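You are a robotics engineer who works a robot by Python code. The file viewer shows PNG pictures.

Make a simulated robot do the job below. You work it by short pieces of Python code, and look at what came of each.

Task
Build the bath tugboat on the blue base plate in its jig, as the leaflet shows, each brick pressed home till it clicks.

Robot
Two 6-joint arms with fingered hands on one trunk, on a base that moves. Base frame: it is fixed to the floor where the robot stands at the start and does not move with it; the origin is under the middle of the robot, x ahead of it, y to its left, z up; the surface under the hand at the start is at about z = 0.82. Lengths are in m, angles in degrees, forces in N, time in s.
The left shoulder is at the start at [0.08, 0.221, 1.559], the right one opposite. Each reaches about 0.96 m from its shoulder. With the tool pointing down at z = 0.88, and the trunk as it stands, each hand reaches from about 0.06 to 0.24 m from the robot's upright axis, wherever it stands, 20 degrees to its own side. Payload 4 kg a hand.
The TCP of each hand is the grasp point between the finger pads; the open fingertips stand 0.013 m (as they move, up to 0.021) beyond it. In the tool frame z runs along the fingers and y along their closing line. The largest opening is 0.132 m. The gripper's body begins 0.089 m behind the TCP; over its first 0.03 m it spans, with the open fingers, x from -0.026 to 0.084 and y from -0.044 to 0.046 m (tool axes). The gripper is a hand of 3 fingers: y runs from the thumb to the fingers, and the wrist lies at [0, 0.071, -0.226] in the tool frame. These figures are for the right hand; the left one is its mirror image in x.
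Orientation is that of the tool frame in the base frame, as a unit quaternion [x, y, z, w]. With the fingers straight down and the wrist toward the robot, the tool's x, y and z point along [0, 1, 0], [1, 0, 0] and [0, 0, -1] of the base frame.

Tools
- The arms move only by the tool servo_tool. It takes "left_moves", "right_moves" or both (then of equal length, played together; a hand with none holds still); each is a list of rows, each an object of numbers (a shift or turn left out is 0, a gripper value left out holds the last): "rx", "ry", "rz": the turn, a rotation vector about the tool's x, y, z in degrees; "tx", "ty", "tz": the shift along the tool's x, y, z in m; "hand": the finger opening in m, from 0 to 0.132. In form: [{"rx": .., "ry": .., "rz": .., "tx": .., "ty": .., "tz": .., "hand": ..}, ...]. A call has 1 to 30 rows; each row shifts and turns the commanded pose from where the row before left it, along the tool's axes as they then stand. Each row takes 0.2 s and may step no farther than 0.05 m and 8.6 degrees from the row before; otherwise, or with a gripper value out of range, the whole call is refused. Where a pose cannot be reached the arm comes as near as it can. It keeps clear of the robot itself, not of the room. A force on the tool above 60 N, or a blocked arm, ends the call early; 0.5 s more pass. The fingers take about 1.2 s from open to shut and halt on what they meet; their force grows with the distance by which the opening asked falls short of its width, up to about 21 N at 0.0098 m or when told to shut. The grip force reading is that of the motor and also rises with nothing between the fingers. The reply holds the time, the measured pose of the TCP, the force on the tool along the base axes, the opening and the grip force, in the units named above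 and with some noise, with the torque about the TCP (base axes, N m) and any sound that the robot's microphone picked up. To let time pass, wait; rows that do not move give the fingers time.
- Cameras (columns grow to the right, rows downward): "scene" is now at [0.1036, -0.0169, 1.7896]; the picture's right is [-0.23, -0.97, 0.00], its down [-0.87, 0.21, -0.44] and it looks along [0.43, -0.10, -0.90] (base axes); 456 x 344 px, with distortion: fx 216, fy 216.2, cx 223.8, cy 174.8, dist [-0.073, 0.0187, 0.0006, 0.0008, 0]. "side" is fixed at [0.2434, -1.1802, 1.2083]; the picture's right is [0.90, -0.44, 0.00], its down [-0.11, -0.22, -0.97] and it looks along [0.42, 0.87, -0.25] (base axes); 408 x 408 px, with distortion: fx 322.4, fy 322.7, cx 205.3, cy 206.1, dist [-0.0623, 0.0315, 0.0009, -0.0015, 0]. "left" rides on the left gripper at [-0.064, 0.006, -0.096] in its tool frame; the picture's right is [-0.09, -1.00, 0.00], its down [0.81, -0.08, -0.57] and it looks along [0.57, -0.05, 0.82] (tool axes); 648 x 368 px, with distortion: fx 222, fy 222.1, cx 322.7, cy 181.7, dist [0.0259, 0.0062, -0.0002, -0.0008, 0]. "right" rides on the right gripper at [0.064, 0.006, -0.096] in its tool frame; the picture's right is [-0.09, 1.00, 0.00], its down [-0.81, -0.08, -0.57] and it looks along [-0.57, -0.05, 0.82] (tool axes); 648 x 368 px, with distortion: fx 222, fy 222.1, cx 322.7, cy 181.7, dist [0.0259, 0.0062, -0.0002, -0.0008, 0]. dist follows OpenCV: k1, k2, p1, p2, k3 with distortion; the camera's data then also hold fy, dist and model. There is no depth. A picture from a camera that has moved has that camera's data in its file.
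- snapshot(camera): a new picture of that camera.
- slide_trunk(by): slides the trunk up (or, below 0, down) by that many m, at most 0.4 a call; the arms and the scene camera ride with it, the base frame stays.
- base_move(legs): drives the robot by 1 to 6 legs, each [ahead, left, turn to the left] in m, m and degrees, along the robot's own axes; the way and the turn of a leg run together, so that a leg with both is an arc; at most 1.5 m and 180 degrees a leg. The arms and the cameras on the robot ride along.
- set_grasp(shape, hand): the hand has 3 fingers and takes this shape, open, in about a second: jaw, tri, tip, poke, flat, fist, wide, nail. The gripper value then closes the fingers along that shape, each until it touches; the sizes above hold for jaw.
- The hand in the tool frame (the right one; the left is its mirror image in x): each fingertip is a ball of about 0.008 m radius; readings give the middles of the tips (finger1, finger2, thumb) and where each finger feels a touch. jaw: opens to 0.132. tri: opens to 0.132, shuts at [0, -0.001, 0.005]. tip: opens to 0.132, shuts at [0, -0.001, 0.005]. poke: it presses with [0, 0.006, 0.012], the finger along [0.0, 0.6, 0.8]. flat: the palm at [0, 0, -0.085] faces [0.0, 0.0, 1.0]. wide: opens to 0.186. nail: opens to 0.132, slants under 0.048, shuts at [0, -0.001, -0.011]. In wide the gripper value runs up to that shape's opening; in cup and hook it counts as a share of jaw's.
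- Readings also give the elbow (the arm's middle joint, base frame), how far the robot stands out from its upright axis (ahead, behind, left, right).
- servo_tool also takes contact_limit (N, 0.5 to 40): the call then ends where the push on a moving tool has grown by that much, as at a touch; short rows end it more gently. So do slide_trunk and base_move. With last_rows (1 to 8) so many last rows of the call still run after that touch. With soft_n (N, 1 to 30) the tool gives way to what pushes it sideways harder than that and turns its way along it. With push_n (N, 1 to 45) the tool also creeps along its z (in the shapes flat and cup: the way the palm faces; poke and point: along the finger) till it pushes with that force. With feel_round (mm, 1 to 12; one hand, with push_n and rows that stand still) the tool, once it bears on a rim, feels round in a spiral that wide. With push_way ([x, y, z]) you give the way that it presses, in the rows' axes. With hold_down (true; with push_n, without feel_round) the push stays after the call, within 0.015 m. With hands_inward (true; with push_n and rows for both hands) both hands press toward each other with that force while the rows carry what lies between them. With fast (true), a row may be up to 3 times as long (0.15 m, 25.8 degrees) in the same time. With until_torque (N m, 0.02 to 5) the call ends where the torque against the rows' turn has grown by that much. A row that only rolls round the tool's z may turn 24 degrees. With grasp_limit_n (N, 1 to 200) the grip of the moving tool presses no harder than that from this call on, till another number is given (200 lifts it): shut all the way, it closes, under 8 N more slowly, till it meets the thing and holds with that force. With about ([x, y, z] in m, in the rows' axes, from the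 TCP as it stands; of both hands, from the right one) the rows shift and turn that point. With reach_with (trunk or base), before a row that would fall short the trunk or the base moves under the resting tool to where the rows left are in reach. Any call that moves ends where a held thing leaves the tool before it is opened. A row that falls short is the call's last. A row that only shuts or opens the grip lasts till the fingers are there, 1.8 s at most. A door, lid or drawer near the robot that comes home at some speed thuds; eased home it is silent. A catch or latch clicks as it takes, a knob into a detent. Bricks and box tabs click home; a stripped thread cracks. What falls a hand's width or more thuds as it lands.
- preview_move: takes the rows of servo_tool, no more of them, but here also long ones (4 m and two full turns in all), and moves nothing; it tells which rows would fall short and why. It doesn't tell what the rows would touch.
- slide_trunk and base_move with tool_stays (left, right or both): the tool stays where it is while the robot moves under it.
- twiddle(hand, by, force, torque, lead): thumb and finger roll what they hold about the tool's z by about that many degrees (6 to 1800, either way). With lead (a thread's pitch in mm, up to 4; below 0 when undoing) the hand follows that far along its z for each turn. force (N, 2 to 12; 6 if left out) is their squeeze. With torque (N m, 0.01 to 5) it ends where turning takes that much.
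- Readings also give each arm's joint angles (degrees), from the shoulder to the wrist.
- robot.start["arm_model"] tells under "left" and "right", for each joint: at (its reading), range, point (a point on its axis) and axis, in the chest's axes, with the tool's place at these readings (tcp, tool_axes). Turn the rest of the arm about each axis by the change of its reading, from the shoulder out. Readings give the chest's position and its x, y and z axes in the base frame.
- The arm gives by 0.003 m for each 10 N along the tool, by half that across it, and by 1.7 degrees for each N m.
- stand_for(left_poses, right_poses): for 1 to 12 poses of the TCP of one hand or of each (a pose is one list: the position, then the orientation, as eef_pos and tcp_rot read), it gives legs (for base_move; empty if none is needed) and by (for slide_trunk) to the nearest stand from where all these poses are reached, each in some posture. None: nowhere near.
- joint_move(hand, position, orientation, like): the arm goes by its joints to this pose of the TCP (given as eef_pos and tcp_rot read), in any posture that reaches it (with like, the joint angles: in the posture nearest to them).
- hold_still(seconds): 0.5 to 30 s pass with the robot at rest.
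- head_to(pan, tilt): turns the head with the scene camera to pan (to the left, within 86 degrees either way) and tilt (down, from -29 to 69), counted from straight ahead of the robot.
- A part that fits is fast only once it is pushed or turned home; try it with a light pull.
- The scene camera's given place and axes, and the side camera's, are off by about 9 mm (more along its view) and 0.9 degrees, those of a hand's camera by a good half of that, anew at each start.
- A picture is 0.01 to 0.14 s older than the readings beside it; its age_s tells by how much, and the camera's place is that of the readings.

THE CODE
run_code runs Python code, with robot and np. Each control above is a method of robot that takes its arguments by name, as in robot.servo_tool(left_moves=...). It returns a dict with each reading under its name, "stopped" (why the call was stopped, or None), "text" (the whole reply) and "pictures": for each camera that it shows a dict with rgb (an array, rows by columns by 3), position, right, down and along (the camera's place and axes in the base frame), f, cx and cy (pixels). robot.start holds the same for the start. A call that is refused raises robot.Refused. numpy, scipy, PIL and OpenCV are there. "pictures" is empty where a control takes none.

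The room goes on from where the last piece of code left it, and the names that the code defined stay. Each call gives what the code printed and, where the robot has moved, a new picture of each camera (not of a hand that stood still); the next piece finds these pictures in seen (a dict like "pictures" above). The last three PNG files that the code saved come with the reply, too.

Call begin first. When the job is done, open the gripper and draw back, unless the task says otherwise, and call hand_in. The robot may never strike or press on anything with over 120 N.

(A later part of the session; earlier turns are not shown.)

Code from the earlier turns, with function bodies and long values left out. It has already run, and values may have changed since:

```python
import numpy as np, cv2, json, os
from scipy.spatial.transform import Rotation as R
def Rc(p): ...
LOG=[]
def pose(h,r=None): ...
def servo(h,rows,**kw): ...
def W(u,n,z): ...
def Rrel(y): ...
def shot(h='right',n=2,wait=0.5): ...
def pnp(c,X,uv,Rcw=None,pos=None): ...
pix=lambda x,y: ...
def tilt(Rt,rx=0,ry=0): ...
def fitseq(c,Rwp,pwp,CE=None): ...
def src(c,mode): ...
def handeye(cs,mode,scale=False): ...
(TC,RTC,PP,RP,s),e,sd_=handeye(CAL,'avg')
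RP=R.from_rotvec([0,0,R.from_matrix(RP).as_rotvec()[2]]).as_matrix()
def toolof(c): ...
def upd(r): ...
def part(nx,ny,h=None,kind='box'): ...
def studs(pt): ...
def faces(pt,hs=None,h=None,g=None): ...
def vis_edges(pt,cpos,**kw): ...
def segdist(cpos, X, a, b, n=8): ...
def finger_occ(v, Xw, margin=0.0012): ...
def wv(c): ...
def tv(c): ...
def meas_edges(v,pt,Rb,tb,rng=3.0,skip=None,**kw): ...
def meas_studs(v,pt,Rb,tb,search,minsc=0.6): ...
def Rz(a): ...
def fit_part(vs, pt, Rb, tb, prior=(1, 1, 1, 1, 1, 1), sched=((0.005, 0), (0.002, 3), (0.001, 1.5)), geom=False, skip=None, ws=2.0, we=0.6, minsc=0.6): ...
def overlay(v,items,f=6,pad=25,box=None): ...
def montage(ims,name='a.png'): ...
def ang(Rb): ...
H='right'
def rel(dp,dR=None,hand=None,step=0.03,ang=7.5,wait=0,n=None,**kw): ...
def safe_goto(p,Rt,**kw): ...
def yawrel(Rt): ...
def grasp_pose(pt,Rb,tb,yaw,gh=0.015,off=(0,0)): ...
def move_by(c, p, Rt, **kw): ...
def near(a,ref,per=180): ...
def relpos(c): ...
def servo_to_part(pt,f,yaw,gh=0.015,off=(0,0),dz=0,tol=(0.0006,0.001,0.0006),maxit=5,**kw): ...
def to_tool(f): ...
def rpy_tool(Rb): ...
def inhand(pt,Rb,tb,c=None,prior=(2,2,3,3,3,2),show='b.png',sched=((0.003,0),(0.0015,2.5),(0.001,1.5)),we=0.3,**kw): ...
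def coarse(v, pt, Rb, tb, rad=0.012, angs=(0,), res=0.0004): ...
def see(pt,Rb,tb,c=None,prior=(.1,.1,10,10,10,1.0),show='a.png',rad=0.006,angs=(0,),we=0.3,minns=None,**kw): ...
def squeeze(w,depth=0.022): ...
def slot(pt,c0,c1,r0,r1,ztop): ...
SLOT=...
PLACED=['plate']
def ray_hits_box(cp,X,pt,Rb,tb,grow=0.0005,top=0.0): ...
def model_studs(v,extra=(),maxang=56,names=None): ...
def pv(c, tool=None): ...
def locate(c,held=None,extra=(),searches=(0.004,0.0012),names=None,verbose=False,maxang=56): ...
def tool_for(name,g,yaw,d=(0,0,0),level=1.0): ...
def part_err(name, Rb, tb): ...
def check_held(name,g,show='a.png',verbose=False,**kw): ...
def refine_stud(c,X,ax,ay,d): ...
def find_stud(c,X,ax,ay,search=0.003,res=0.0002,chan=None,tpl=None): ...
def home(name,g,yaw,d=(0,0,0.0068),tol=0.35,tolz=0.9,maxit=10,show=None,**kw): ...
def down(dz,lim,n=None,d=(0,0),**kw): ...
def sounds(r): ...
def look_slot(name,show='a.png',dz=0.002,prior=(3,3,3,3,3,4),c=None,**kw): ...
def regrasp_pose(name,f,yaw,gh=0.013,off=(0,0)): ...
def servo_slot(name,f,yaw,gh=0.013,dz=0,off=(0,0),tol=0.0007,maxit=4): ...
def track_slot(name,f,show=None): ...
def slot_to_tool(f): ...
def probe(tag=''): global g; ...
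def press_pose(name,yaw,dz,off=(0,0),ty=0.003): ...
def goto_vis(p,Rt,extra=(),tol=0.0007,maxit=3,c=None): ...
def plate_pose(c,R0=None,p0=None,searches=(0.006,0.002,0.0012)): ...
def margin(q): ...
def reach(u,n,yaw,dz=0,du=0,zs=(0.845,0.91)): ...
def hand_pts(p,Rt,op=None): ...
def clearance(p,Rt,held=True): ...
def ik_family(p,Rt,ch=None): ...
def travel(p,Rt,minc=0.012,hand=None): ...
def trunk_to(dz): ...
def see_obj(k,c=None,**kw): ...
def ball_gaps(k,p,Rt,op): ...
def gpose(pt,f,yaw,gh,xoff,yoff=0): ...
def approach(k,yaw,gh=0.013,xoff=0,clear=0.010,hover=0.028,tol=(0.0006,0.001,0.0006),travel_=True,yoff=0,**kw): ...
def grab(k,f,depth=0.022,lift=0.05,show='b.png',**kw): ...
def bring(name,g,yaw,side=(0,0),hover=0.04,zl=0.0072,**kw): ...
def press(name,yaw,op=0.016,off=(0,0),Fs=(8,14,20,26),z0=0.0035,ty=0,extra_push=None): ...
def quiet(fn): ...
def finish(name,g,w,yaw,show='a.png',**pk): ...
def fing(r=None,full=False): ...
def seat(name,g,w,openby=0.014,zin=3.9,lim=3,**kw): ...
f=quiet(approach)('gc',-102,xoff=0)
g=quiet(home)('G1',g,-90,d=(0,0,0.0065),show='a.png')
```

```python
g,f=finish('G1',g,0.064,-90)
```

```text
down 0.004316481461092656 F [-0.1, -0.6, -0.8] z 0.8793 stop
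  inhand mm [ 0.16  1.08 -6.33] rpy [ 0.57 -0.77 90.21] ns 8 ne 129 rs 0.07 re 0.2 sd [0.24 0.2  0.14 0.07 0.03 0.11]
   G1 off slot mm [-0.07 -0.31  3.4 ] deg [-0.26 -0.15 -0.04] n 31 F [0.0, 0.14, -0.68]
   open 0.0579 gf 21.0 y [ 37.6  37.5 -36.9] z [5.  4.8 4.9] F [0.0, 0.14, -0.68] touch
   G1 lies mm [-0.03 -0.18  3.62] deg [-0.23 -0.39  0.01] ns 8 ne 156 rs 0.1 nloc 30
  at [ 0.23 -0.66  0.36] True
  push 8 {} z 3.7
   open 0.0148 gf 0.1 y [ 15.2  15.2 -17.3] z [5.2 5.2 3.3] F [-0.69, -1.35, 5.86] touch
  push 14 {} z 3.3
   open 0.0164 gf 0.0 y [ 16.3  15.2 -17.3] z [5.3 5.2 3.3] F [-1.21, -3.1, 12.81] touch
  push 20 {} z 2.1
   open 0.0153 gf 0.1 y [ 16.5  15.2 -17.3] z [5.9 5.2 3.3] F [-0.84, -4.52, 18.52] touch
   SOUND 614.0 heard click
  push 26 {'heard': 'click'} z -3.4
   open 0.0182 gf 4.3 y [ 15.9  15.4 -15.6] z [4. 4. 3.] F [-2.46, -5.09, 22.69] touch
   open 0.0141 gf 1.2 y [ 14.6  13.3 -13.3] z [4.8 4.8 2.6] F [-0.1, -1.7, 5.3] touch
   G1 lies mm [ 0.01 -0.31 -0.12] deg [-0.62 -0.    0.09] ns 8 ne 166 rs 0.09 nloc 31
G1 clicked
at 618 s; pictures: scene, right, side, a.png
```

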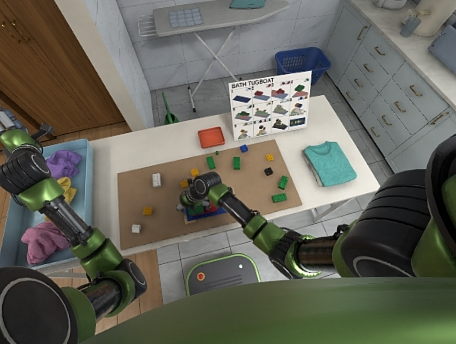

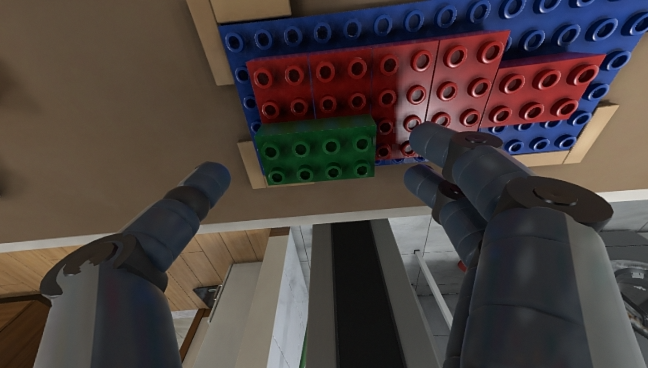

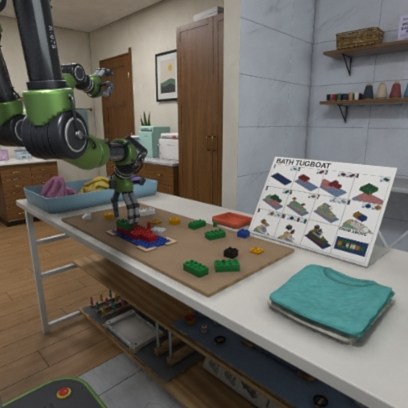

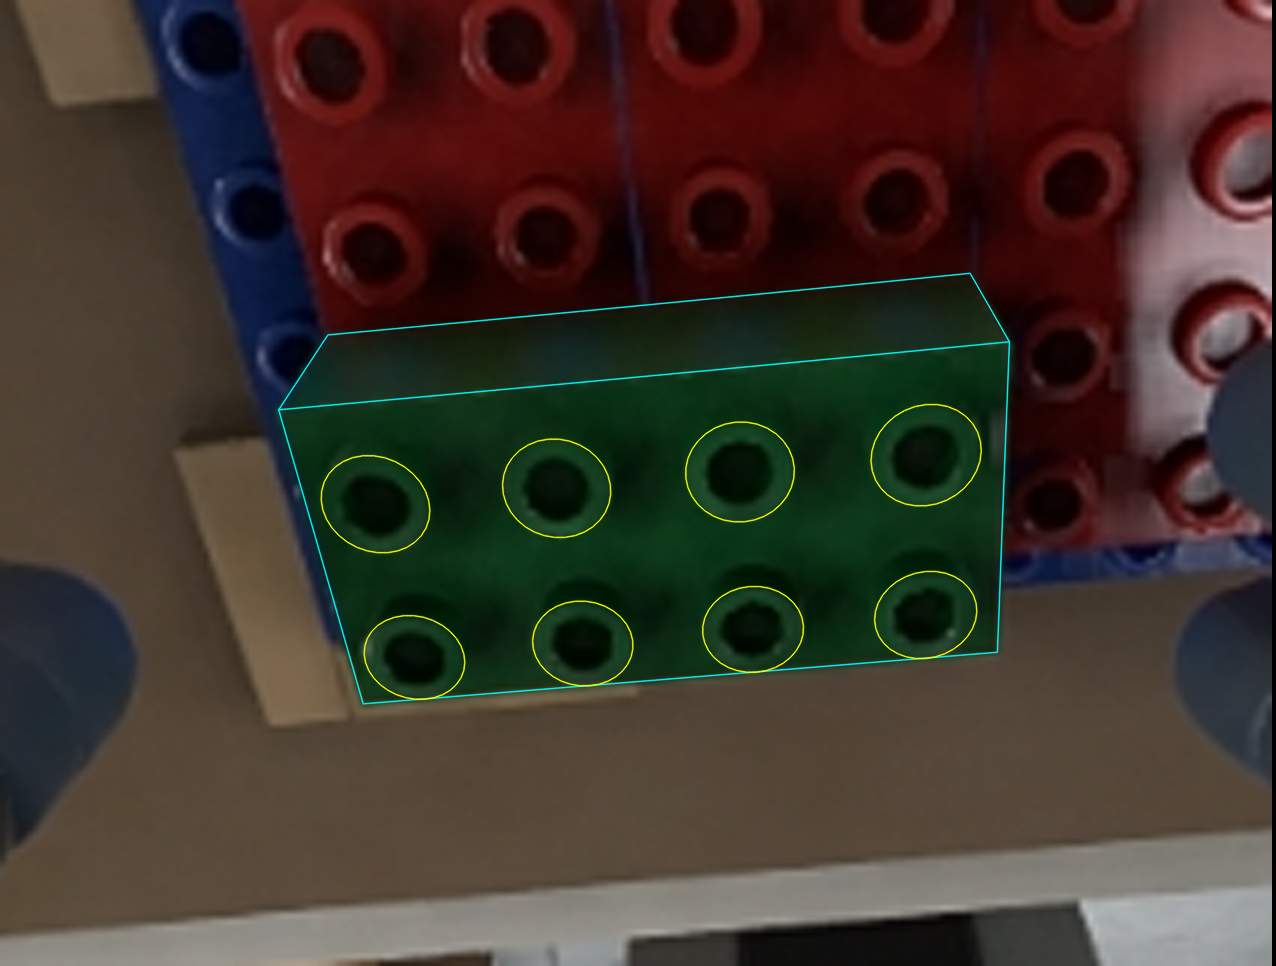

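```python
def model_check(c=None):
    c=c or shot();locate(c);X,uv,e,ow=c['loc'];v=pv(c);Rn,pn,e2=pnp(c,X,uv,Rc(v),v['position'])
    p,Rt=src(c,'avg');Rw=Rt@RTC@Rn.T;pw=p+Rt@TC-Rw@pn
    print('  model shift mm',(RP.T@(pw-PP)*1000).round(1),'rot',np.degrees(R.from_matrix(RP.T@Rw).as_rotvec()).round(2),'n',len(X),'med',np.median(np.linalg.norm(e2,axis=1)).round(2))
model_check(f['c'])
rel([0,0,-0.04])
f=quiet(approach)('ge',90,xoff=-0.0012)
g=quiet(grab)('ge',f,show=None)
rel([0,0,-0.04])
g=quiet(bring)('G2',g,-90,side=(0,0.003))
g=quiet(home)('G2',g,-90,d=(0,0.0002,0.0065),show='a.png')
```

```text
model shift mm [-1.3  0.2 -0.2] rot [ 0.07 -0.09  0.01] n 39 med 0.12
  travel rows 34 clear 0.025 q [10.1, -12.0, 0.0, 99.6, -39.8, -81.2, -96.4] err 0.0014
  yaw 87.9 w 0.064 gaps {}
  err mm [-0.    0.65  0.65] deg [-0.08  0.15  0.08]
  see [0.6402 0.3715 0.8555] ang -1.97 ns 8 ne 157 rs 0.07 re 0.25
  err mm [ 0.43  0.08 -0.34] deg [-0.05 -0.22 -0.34]
  inhand mm [-0.72  1.71 -7.47] rpy [  0.57  -0.9  -90.28] ns 8 ne 134 rs 0.11 re 0.14 sd [0.23 0.21 0.14 0.07 0.03 0.11]
  inhand mm [-0.77  1.7  -7.43] rpy [  0.48  -0.85 -90.29] ns 8 ne 134 rs 0.1 re 0.15 sd [0.23 0.2  0.14 0.07 0.03 0.11]
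   open 0.0585 gf 21.4 y [ 37.7  39.9 -35.9] z [5.1 5.6 2.6] F [-0.09, -0.1, 0.03] touch
  travel rows 33 clear 0.01 q [-29.4, 3.8, 0.0, 85.1, 35.5, -70.2, 113.0] err 0.0004
   G2 off slot mm [ 0.96  2.92 27.41] deg [0.27 0.11 0.16] n 19 F [0.17, 0.07, -0.29]
  inhand mm [-0.79  1.76 -7.18] rpy [  0.5   -0.87 -90.22] ns 8 ne 132 rs 0.08 re 0.24 sd [0.24 0.2  0.15 0.08 0.03 0.11]
   G2 off slot mm [-0.2   2.77  8.  ] deg [-0.07  0.12 -0.43] n 21 F [-0.17, 0.25, 0.01]
   G2 off slot mm [ 0.58 -0.38  6.78] deg [-0.11  0.08  0.1 ] n 20 F [-0.32, -0.04, -0.05]
  inhand mm [-0.75  1.78 -7.25] rpy [  0.57  -0.73 -90.21] ns 8 ne 131 rs 0.06 re 0.22 sd [0.23 0.2  0.14 0.07 0.03 0.11]
   G2 off slot mm [-0.19  0.49  6.09] deg [-0.05  0.09  0.11] n 20 F [0.2, -0.11, 0.08]
at 659 s; pictures: scene, right, side, a.png
```

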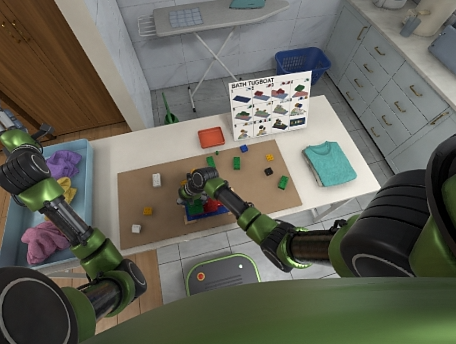

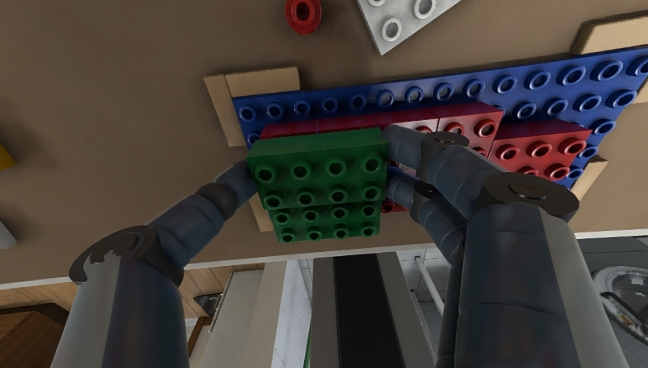

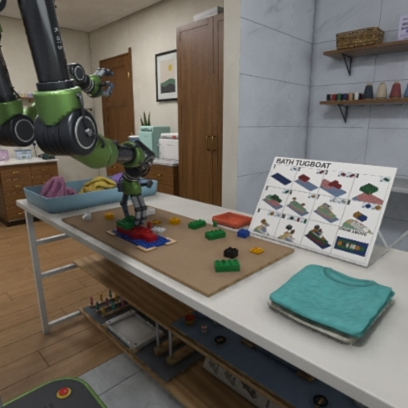

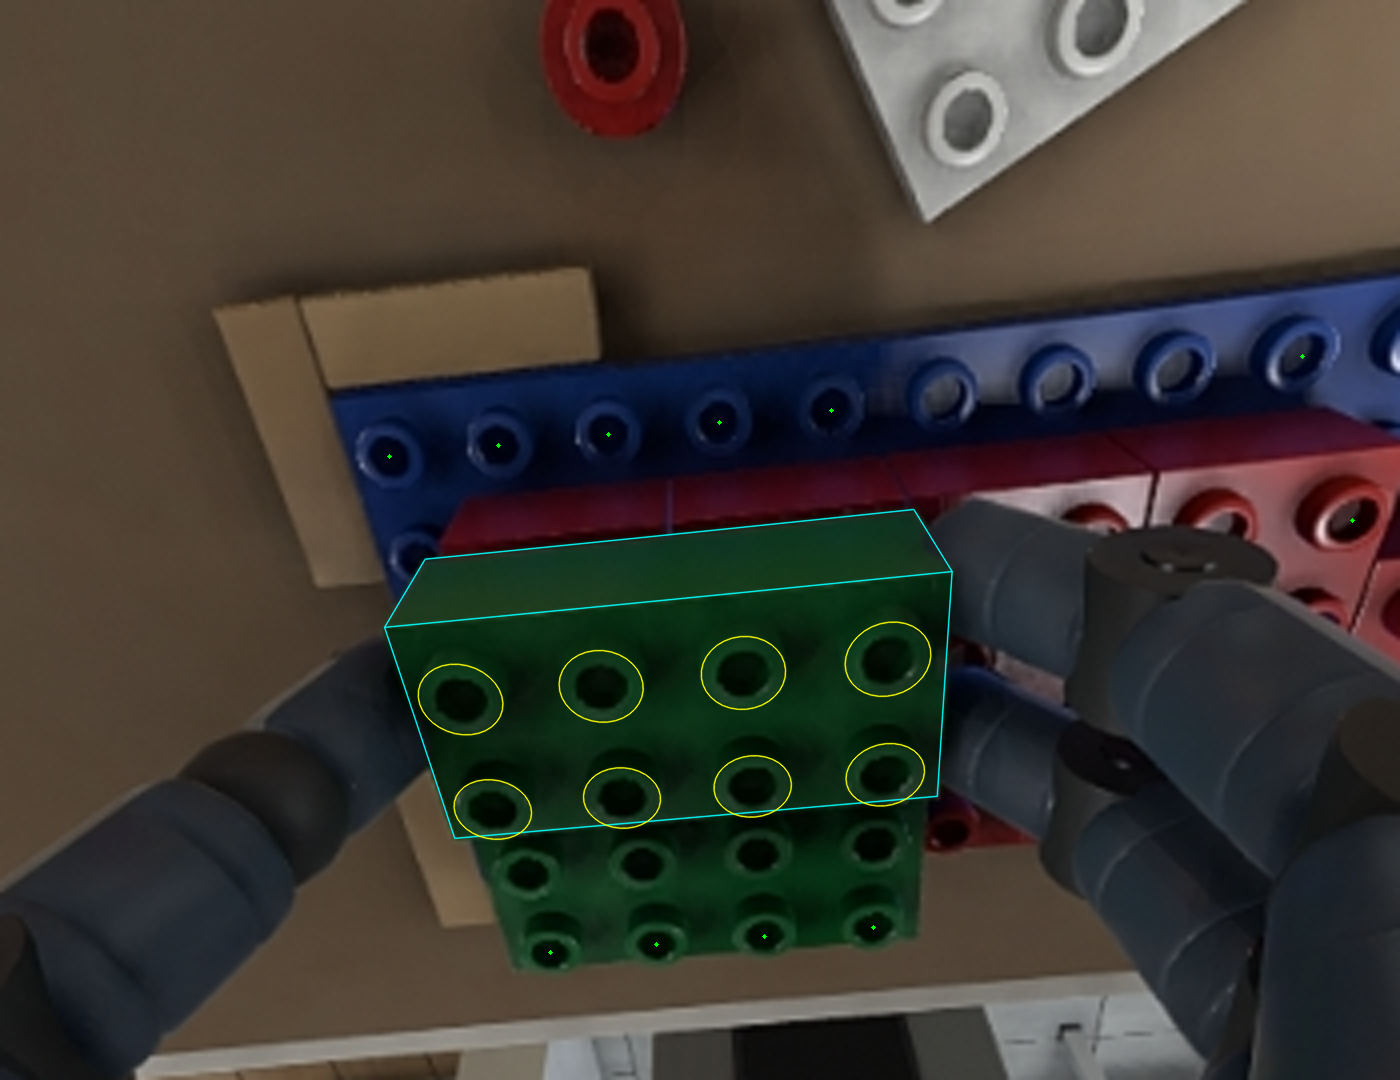

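```python
g,f=finish('G2',g,0.064,-90,Fs=(8,15,21,26,31))
if f: model_check(f['c'])
```

```text
down 0.0035904616229955597 F [-0.1, -0.7, 0.8] z 0.8774 free
  inhand mm [-0.68  1.79 -7.38] rpy [  0.42  -0.83 -90.24] ns 8 ne 133 rs 0.06 re 0.24 sd [0.22 0.2  0.14 0.07 0.03 0.1 ]
   G2 off slot mm [-0.02 -0.31  3.69] deg [-0.11 -0.02  0.12] n 20 F [-0.06, -0.04, 0.97]
   open 0.0587 gf 21.0 y [ 37.7  39.9 -35.9] z [5.1 5.6 2.6] F [-0.06, -0.04, 0.97] touch
   G2 lies mm [ 0.05 -0.23  3.71] deg [-0.19 -0.42  0.26] ns 8 ne 155 rs 0.12 nloc 18
  at [-0.08 -0.41  0.64] True
  push 8 {} z 2.3
   open 0.0154 gf 0.0 y [ 15.3  15.3 -15.7] z [4.4 5.1 4.2] F [-0.58, -0.97, 5.87] touch
  push 15 {} z 2.0
   open 0.0144 gf 0.0 y [ 15.3  15.3 -15.7] z [4.4 5.1 4.2] F [-1.02, -2.81, 13.96] touch
  push 21 {} z 2.3
   open 0.0149 gf 0.1 y [ 15.6  15.3 -15.7] z [4.1 5.1 4.2] F [-0.98, -4.01, 19.83] touch
  push 26 {} z 0.2
   open 0.0158 gf 0.2 y [ 14.8  15.3 -15.7] z [4.8 5.1 4.2] F [-1.51, -5.62, 24.5] touch
  push 31 {} z -1.3
   open 0.0158 gf 0.0 y [ 14.8  15.3 -15.7] z [4.8 5.1 4.2] F [-3.26, -6.13, 30.01] touch
   open 0.0164 gf 0.0 y [ 17.9  17.1 -17.7] z [4.7 5.4 4.1] F [-1.9, -4.0, 16.6] touch
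   SOUND 682.2 heard click
   G2 lies mm [ 0.02 -0.37  0.15] deg [-0.98 -0.34  0.19] ns 8 ne 163 rs 0.11 nloc 26
G2 NO CLICK
  model shift mm [-0.2  0.4  0.1] rot [ 0.1  -0.16  0.05] n 28 med 0.11
at 684 s; pictures: scene, right, side, a.png
```

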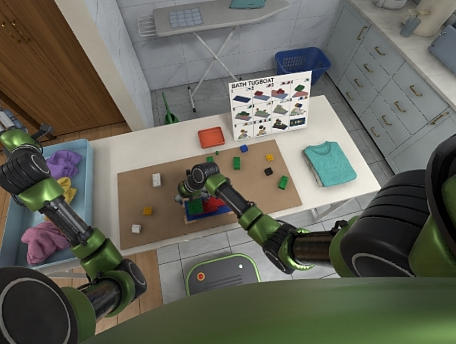

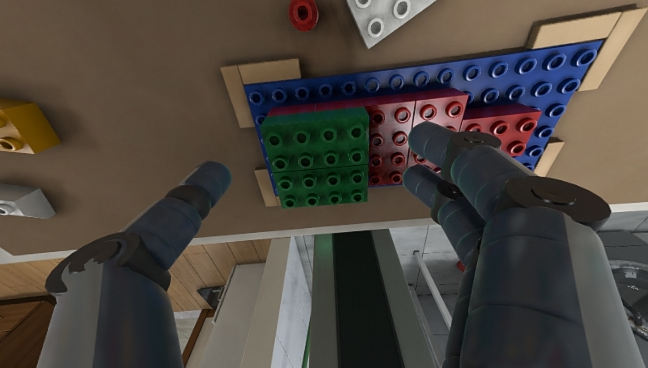

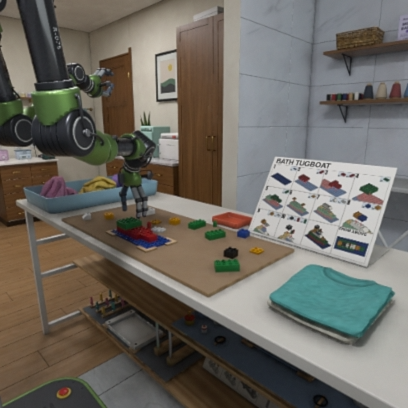

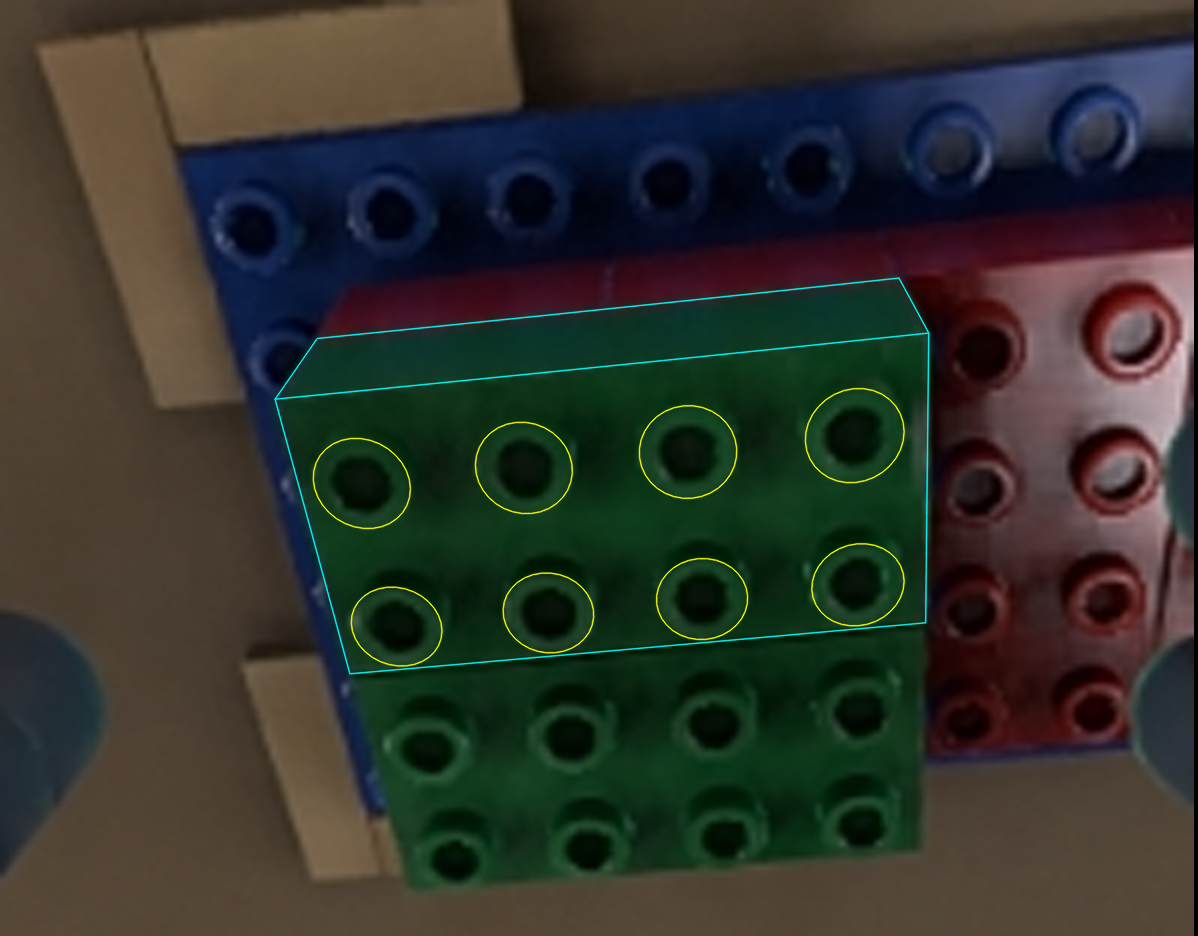

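```python
def clicked_since(n): return any('click' in str(r.get('heard','')) for r in LOG[n:])
def press(name,yaw,op=0.016,off=(0,0),Fs=(7,13,19,24,29,34),z0=0.0035,ty=0,extra_push=None,reopen=0.09,hz=0.005,zc=0.0108,c=None,vis=True):
    s=SLOT[name];n0=len(LOG)
    if op is not None: servo(H,[{'hand':op},{}])
    p,Rt=press_pose(name,yaw,z0+hz+zc-0.0108,off,ty)
    if vis: goto_vis(p,Rt,extra=[(s['pt'],s['R'],s['t']+[0,0,z0])])
    lat=np.zeros(2);Fp=0
    for F in Fs:
        d=lat*0.00020*(1+0.0);Rt=pose(H)[1];t=Rt.T@np.array([d[0],d[1],0])/4
        r=servo(H,[{'tx':float(t[0]),'ty':float(t[1])}]*4+[{}]*3,push_n=F);Fm=np.array(r.get('right_mean force',r['right_force']))
        lat=Fm[:2]*1.3 if np.linalg.norm(Fm[:2])>0.7 else np.zeros(2)
        print('  push',F,r.get('heard',''),'z',round((r['right_eef_pos'][2]-PP[2]-s['t'][2]-zc)*1000,1),'F',Fm,'open',r['right_opening'],'gf',r['right_grip_force'],r['stopped'] or '')
        if clicked_since(n0) or r['stopped']: break
    Fz=max(Fm[2],4);servo(H,[{'tz':-float(Fz*0.0003/3)}]*3+[{}]);fing()
    servo(H,[{'tz':-0.002},{'tz':-0.002},{'tz':-0.003},{'tz':-0.004},{'tz':-0.008},{'tz':-0.008}])
    if reopen: servo(H,[{'hand':reopen},{}])
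    ok=clicked_since(n0)
    if ok and name not in PLACED: PLACED.append(name)
    return ok
PLACED.append('G2')
press('G2',-90,Fs=(7,13,19,24),z0=0)
f=look_slot('G2',dz=0,show=None);look_slot('G1',dz=0,c=f['c'],show=None);model_check(f['c'])
```

```text
at [-0.21  0.4   0.07] True
  push 7  z 0.2 F [-0.3  -0.44  5.86] open 0.0149 gf 0.1 
  push 13  z 0.2 F [-1.28 -1.64 12.71] open 0.0155 gf 0.1 
  push 19  z 0.0 F [-2.38 -2.8  18.61] open 0.0159 gf 0.2 
  push 24  z -0.1 F [-1.32 -2.21 23.3 ] open 0.0165 gf 0.0 
   open 0.0152 gf 0.1 y [ 13.9  13.8 -16. ] z [5.  4.6 3. ] F [-0.2, -2.1, 5.0] touch
   G2 lies mm [-0.04 -0.23  0.25] deg [-0.78  0.03  0.08] ns 8 ne 170 rs 0.13 nloc 29
   G1 lies mm [-0.07  0.02  0.22] deg [-0.23  0.3  -0.12] ns 8 ne 144 rs 0.1 nloc 29
  model shift mm [-0.4  1.  -1.1] rot [ 0.09 -0.09  0.03] n 37 med 0.1
at 701 s; pictures: scene, right, side
```

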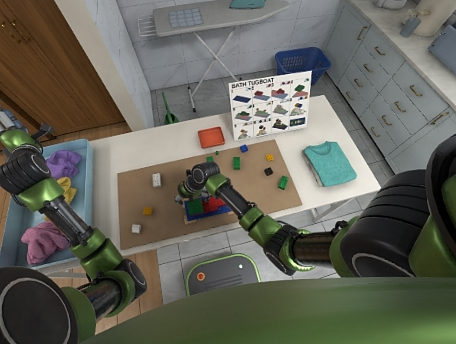

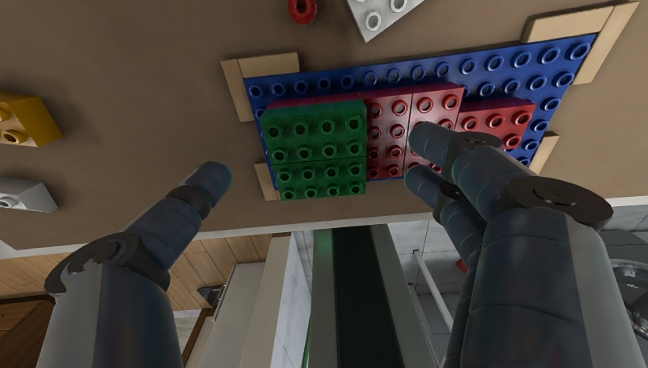

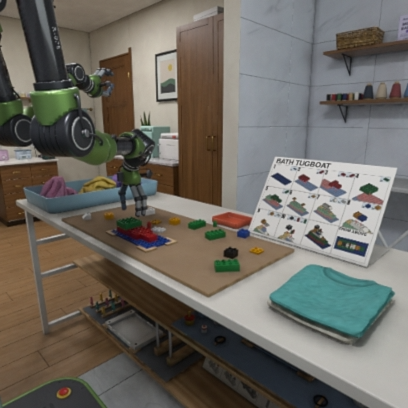

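```python
rel([0,0,-0.04])
f=quiet(approach)('gd',140,xoff=-0.001)
g=quiet(grab)('gd',f,show=None)
rel([0,0,-0.04])
g=quiet(bring)('G3',g,180,side=(0.003,0))
g=quiet(home)('G3',g,180,d=(0.0002,0,0.0065),show='a.png')
```

```text
travel rows 40 clear 0.026 q [21.5, -6.6, 0.0, 94.4, -15.3, -50.1, -156.0] err 0.0012
  yaw 141.2 w 0.064 gaps {}
  err mm [-0.88  2.   -0.67] deg [ 0.09 -0.29 -0.09]
  see [0.6862 0.4417 0.8555] ang 51.11 ns 8 ne 156 rs 0.08 re 0.36
  err mm [ 0.5  -0.61  0.21] deg [-0.1   0.33  0.44]
  inhand mm [-0.65  1.48 -6.57] rpy [  0.75   0.06 -89.46] ns 8 ne 127 rs 0.11 re 0.15 sd [0.24 0.21 0.14 0.08 0.03 0.12]
  inhand mm [-0.68  1.5  -6.55] rpy [  0.84  -0.15 -89.43] ns 8 ne 126 rs 0.13 re 0.17 sd [0.24 0.21 0.14 0.08 0.03 0.12]
   open 0.058 gf 20.7 y [ 36.9  37.6 -36.8] z [5.2 4.1 3. ] F [-0.18, -0.46, -0.52] touch
  travel rows 14 clear 0.011 q [-38.4, -5.8, 0.0, 95.9, -26.5, -60.1, -134.9] err 0.0025
   G3 off slot mm [ 2.99 -0.41 28.16] deg [-0.18  0.03  0.04] n 21 F [0.26, 0.08, -0.02]
  inhand mm [-0.52  1.33 -6.74] rpy [  0.67  -0.75 -89.38] ns 8 ne 127 rs 0.08 re 0.21 sd [0.25 0.21 0.16 0.08 0.03 0.11]
   G3 off slot mm [2.65 0.63 7.15] deg [ 0.34 -0.06 -0.01] n 25 F [-0.26, 0.16, 0.08]
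   G3 off slot mm [ 0.66 -0.85  6.56] deg [-0.26 -0.08  0.04] n 25 F [0.1, 0.08, -0.22]
  inhand mm [-0.51  1.33 -6.76] rpy [  0.61  -0.63 -89.43] ns 8 ne 127 rs 0.06 re 0.18 sd [0.24 0.2  0.15 0.07 0.03 0.11]
   G3 off slot mm [-0.1   0.05  6.34] deg [ 0.18  0.2  -0.44] n 25 F [0.51, 0.26, -0.29]
at 736 s; pictures: scene, right, side, a.png
```

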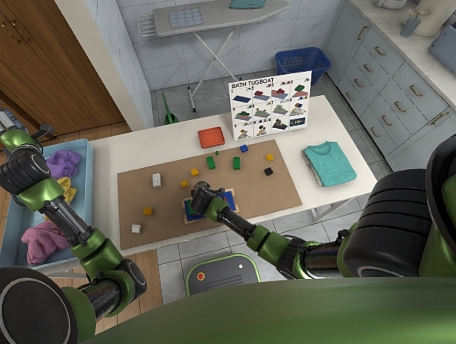

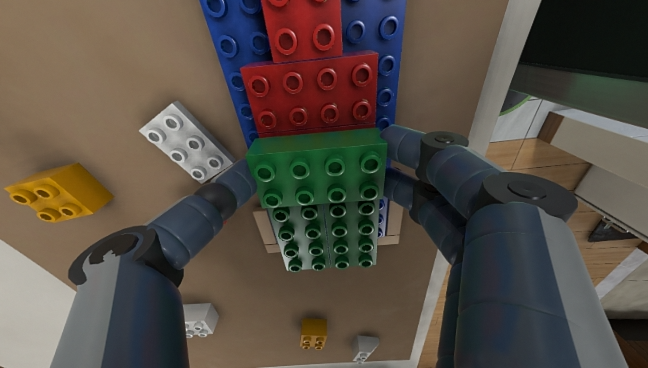

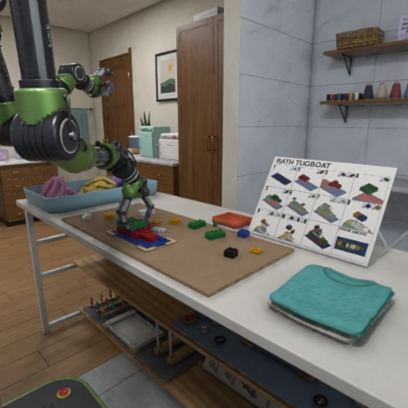

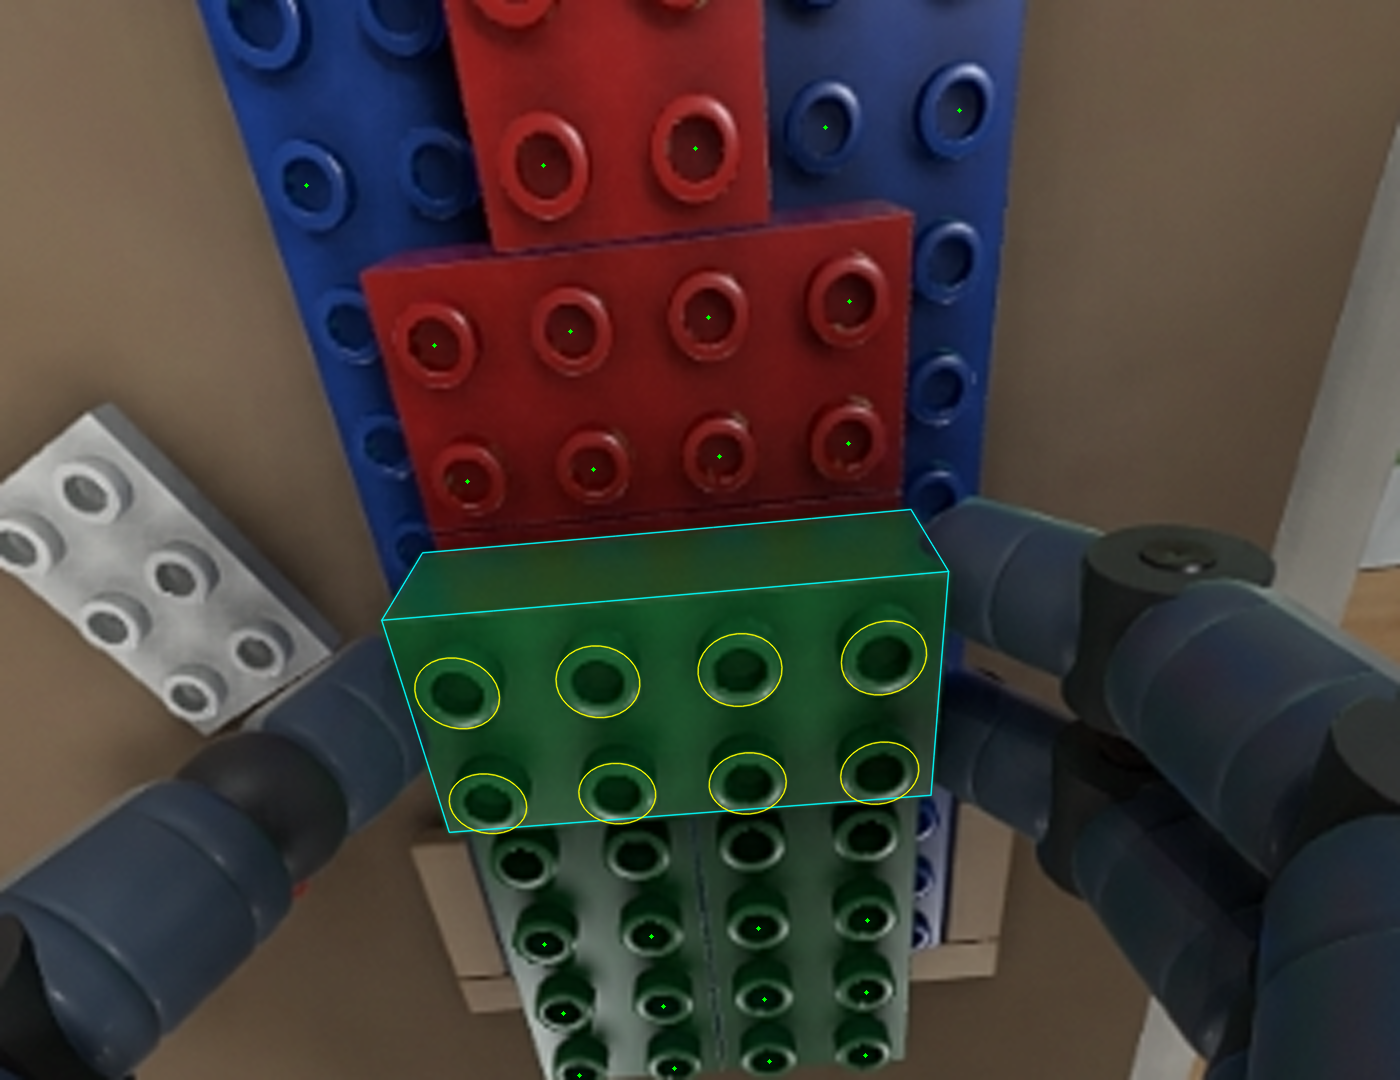

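```python
g,f=finish('G3',g,0.064,180,show=None)
if 'G3' in PLACED:
    model_check(f['c']);rel([0,0,-0.03]);trunk_to(-0.12)
    f=quiet(approach)('gb',168,xoff=-0.001)
    g=quiet(grab)('gb',f,show=None)
    rel([0,0,-0.04])
    g=quiet(bring)('G4',g,180,side=(0.003,0))
    g=quiet(home)('G4',g,180,d=(0.0002,0,0.0065),show='a.png')
```

```text
down 0.0038421614002785 F [0.2, 1.2, 1.4] z 0.8775 free
  inhand mm [-0.47  1.35 -6.93] rpy [  0.58  -1.03 -89.56] ns 8 ne 127 rs 0.08 re 0.18 sd [0.24 0.2  0.15 0.07 0.03 0.11]
   G3 off slot mm [-0.35  0.    3.54] deg [ 0.16  0.6  -0.24] n 24 F [0.04, 0.23, 2.19]
   open 0.0578 gf 20.7 y [ 36.9  37.6 -36.8] z [5.2 4.1 3. ] F [0.04, 0.23, 2.19] touch
   G3 lies mm [-0.3  -0.01  3.55] deg [-0.13  0.66 -0.08] ns 8 ne 156 rs 0.09 nloc 24
  at [-0.28  0.14 -0.2 ] True
  push 7  z 2.2 F [-0.75 -0.44  3.69] open 0.017 gf 0.1 
  push 13  z 2.2 F [-2.49 -1.36 12.74] open 0.0156 gf 0.0 
  push 19  z 2.0 F [-2.78 -2.39 19.33] open 0.0157 gf 0.0 
  push 24  z 2.4 F [-1.48 -3.   22.82] open 0.017 gf 0.2 
   SOUND 754.1 heard click
  push 29 click z 0.2 F [-0.77 -2.55 28.78] open 0.0144 gf 0.0 
   open 0.0172 gf 0.1 y [ 18.1  18.2 -17.8] z [6.3 6.  5.5] F [-1.1, 0.0, 13.9] touch
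   G3 lies mm [-0.21 -0.06 -0.13] deg [-0.11  0.24  0.05] ns 8 ne 170 rs 0.06 nloc 29
G3 clicked
  model shift mm [-0.6  0.7  0.5] rot [-0.08  0.01 -0.01] n 36 med 0.12
  trunk [0.0956, -0.2822, 1.4374] None [0.3051 0.412  0.9444]
  travel rows 10 clear 0.026 q [-5.0, 11.9, 0.0, 93.3, -12.0, -66.8, -162.3] err 0.0011
  yaw 166.1 w 0.064 gaps {}
  err mm [-0.11  0.44 -0.67] deg [ 0.11 -0.36 -0.03]
  see [0.4956 0.5962 0.8562] ang 75.92 ns 8 ne 156 rs 0.09 re 0.31
  err mm [-0.05 -0.12 -0.09] deg [-0.26  0.03 -0.01]
  inhand mm [-1.03  2.05 -6.78] rpy [  0.53  -0.7  -90.18] ns 8 ne 131 rs 0.09 re 0.16 sd [0.23 0.21 0.15 0.08 0.03 0.11]
  inhand mm [-1.05  2.07 -6.8 ] rpy [  0.49  -0.83 -90.21] ns 8 ne 131 rs 0.11 re 0.18 sd [0.23 0.2  0.14 0.07 0.03 0.11]
   open 0.0582 gf 21.3 y [ 38.1  39.1 -36.3] z [4.8 5.6 2.7] F [-0.17, 0.07, -0.07] touch
  travel rows 9 clear 0.011 q [-34.7, -7.3, 0.0, 117.0, -22.5, -76.9, -146.6] err 0.0014
   G4 off slot mm [ 2.5   0.37 27.98] deg [-0.1   0.04 -0.06] n 31 F [-0.13, -0.1, -0.32]
  inhand mm [-1.03  2.05 -6.92] rpy [  0.53  -0.78 -90.24] ns 8 ne 131 rs 0.1 re 0.15 sd [0.23 0.21 0.14 0.07 0.03 0.11]
   G4 off slot mm [ 3.41 -0.76  7.27] deg [-0.01  0.04 -0.12] n 27 F [0.1, -0.09, -0.18]
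   G4 off slot mm [0.21 0.18 6.68] deg [-0.37 -0.74 -0.14] n 27 F [-0.02, -0.07, -0.02]
  inhand mm [-1.18  1.4  -6.81] rpy [  0.14   0.03 -90.24] ns 8 ne 130 rs 0.11 re 0.13 sd [0.23 0.21 0.15 0.07 0.03 0.11]
   G4 off slot mm [-0.12  0.    6.13] deg [-0.3   0.14 -0.1 ] n 27 F [-0.23, 0.08, -0.06]
at 794 s; pictures: scene, right, left, side, a.png
```

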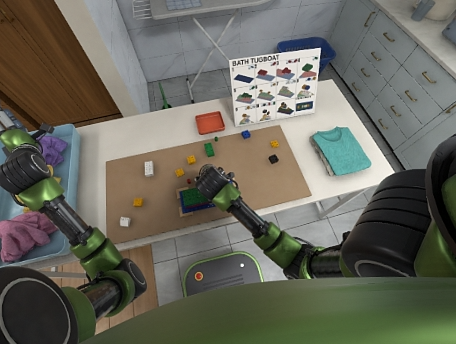

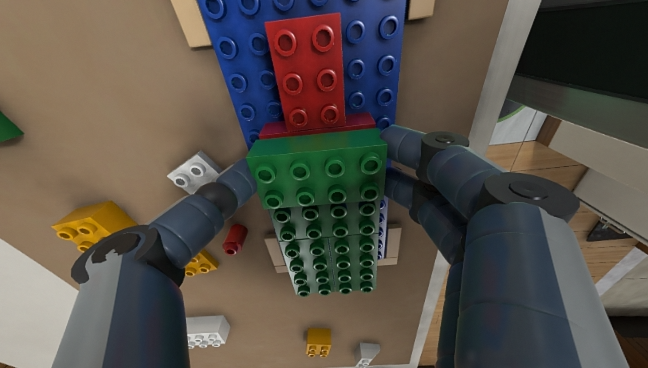

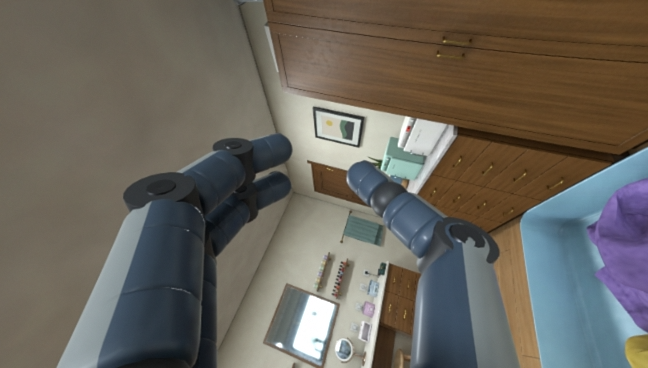

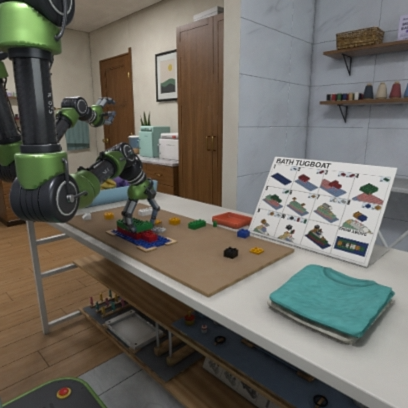

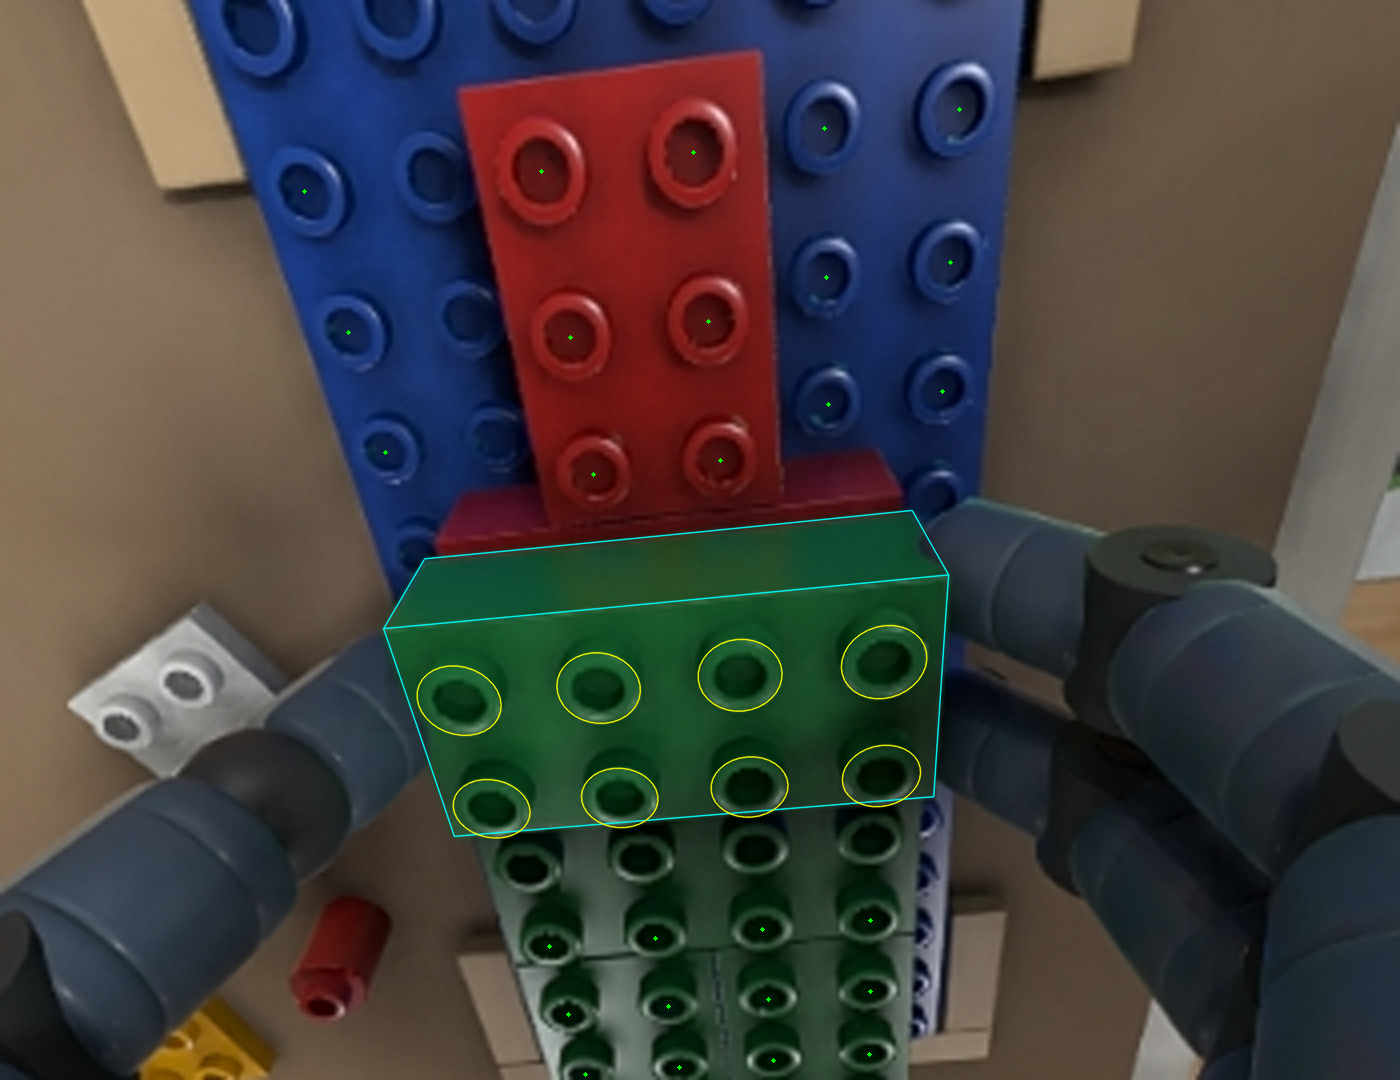

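```python
g,f=finish('G4',g,0.064,180,show=None)
if 'G4' in PLACED:
    model_check(f['c']);rel([0,0,-0.03])
    print(reach(0.37,0.638,-90,-0.12,-0.08),reach(0.37,0.638,-90,-0.17,-0.08));trunk_to(-0.16)
    f=quiet(approach)('ga',-90,xoff=0.003)
    g=quiet(grab)('ga',f,show=None)
    rel([0,0,-0.04])
    g=quiet(bring)('G5',g,180,side=(0.003,0))
    g=quiet(home)('G5',g,180,d=(0.0002,0,0.0065),show='a.png')
```

```text
down 0.003634567828452536 F [-1.5, -0.9, 1.8] z 0.8781 free
  inhand mm [-1.14  1.46 -6.91] rpy [  0.13  -0.04 -90.3 ] ns 8 ne 131 rs 0.08 re 0.12 sd [0.23 0.2  0.14 0.07 0.03 0.11]
   G4 off slot mm [-0.31  0.    3.55] deg [-0.31  0.23 -0.03] n 23 F [-0.26, -0.65, 1.33]
   open 0.0581 gf 20.8 y [ 37.8  37.4 -36.5] z [5.1 5.  4.4] F [-0.26, -0.65, 1.33] touch
   G4 lies mm [-0.2   0.02  3.6 ] deg [-0.13  0.23  0.03] ns 8 ne 155 rs 0.1 nloc 23
  at [-0.46 -0.17 -0.34] True
  push 7  z 3.5 F [-0.63 -0.18  4.19] open 0.0157 gf 0.2 
  push 13  z 3.1 F [-2.26 -1.97 12.22] open 0.0167 gf 0.1 
  push 19  z 3.0 F [-1.74 -1.11 18.34] open 0.016 gf 0.0 
   SOUND 809.3 heard click
  push 24 click z -0.9 F [-1.96 -1.72 23.46] open 0.015 gf 0.1 
   open 0.0165 gf 0.0 y [ 17.1  16.9 -18.4] z [5.9 6.  4.7] F [-1.1, 0.1, 12.3] touch
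   G4 lies mm [-0.23  0.04 -0.01] deg [ 0.06  0.62 -0.  ] ns 8 ne 169 rs 0.08 nloc 39
G4 clicked
  model shift mm [-0.4  1.5  0.4] rot [-0.15 -0.02  0.06] n 47 med 0.12
(20, -90) (14, -90)
  trunk [0.0956, -0.2819, 1.4011] None [0.3344 0.4125 0.9468]
  travel rows 43 clear 0.025 q [-8.3, 29.9, 0.0, 72.4, 39.5, -94.2, 104.3] err 0.0011
  yaw -87.7 w 0.032 gaps {}
  err mm [ 0.1   0.76 -1.13] deg [-0.07 -0.18  0.02]
  see [0.372  0.6306 0.8558] ang 92.3 ns 8 ne 153 rs 0.09 re 0.21
  err mm [ 0.4   0.54 -0.04] deg [-0.11 -0.21  0.04]
  inhand mm [ 3.41  1.42 -6.65] rpy [ 1.91 -0.82 -0.55] ns 8 ne 133 rs 0.08 re 0.19 sd [0.3  0.19 0.08 0.08 0.03 0.15]
  inhand mm [ 3.33  1.3  -6.58] rpy [ 1.94 -0.5  -0.45] ns 8 ne 134 rs 0.09 re 0.19 sd [0.27 0.15 0.08 0.06 0.03 0.12]
   open 0.0308 gf 21.2 y [ 22.2  21.6 -21.1] z [4.8 5.2 2.3] F [0.08, -0.11, 0.12] touch
  travel rows 42 clear 0.011 q [-27.4, -8.3, 0.0, 124.9, -17.5, -82.7, -155.2] err 0.0016
   G5 off slot mm [ 2.31 -0.57 27.92] deg [ 0.06 -0.04 -0.15] n 21 F [0.27, 0.16, -0.11]
  inhand mm [ 3.39  0.22 -6.12] rpy [ 0.12 -0.08 -0.18] ns 8 ne 132 rs 0.06 re 0.34 sd [0.27 0.15 0.07 0.06 0.03 0.12]
   G5 off slot mm [3.56 0.44 7.41] deg [0.06 0.31 0.2 ] n 18 F [0.07, -0.11, -0.12]
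   G5 off slot mm [-0.4   0.27  7.41] deg [-0.21  0.24  0.16] n 20 F [-0.24, 0.01, -0.09]
  inhand mm [ 3.4   0.27 -6.11] rpy [ 0.11 -0.07 -0.17] ns 8 ne 133 rs 0.05 re 0.26 sd [0.26 0.15 0.07 0.06 0.03 0.11]
   G5 off slot mm [ 0.13 -0.34  6.17] deg [-0.17  0.2   0.18] n 19 F [0.14, 0.26, 0.07]
at 858 s; pictures: scene, right, left, side, a.png
```

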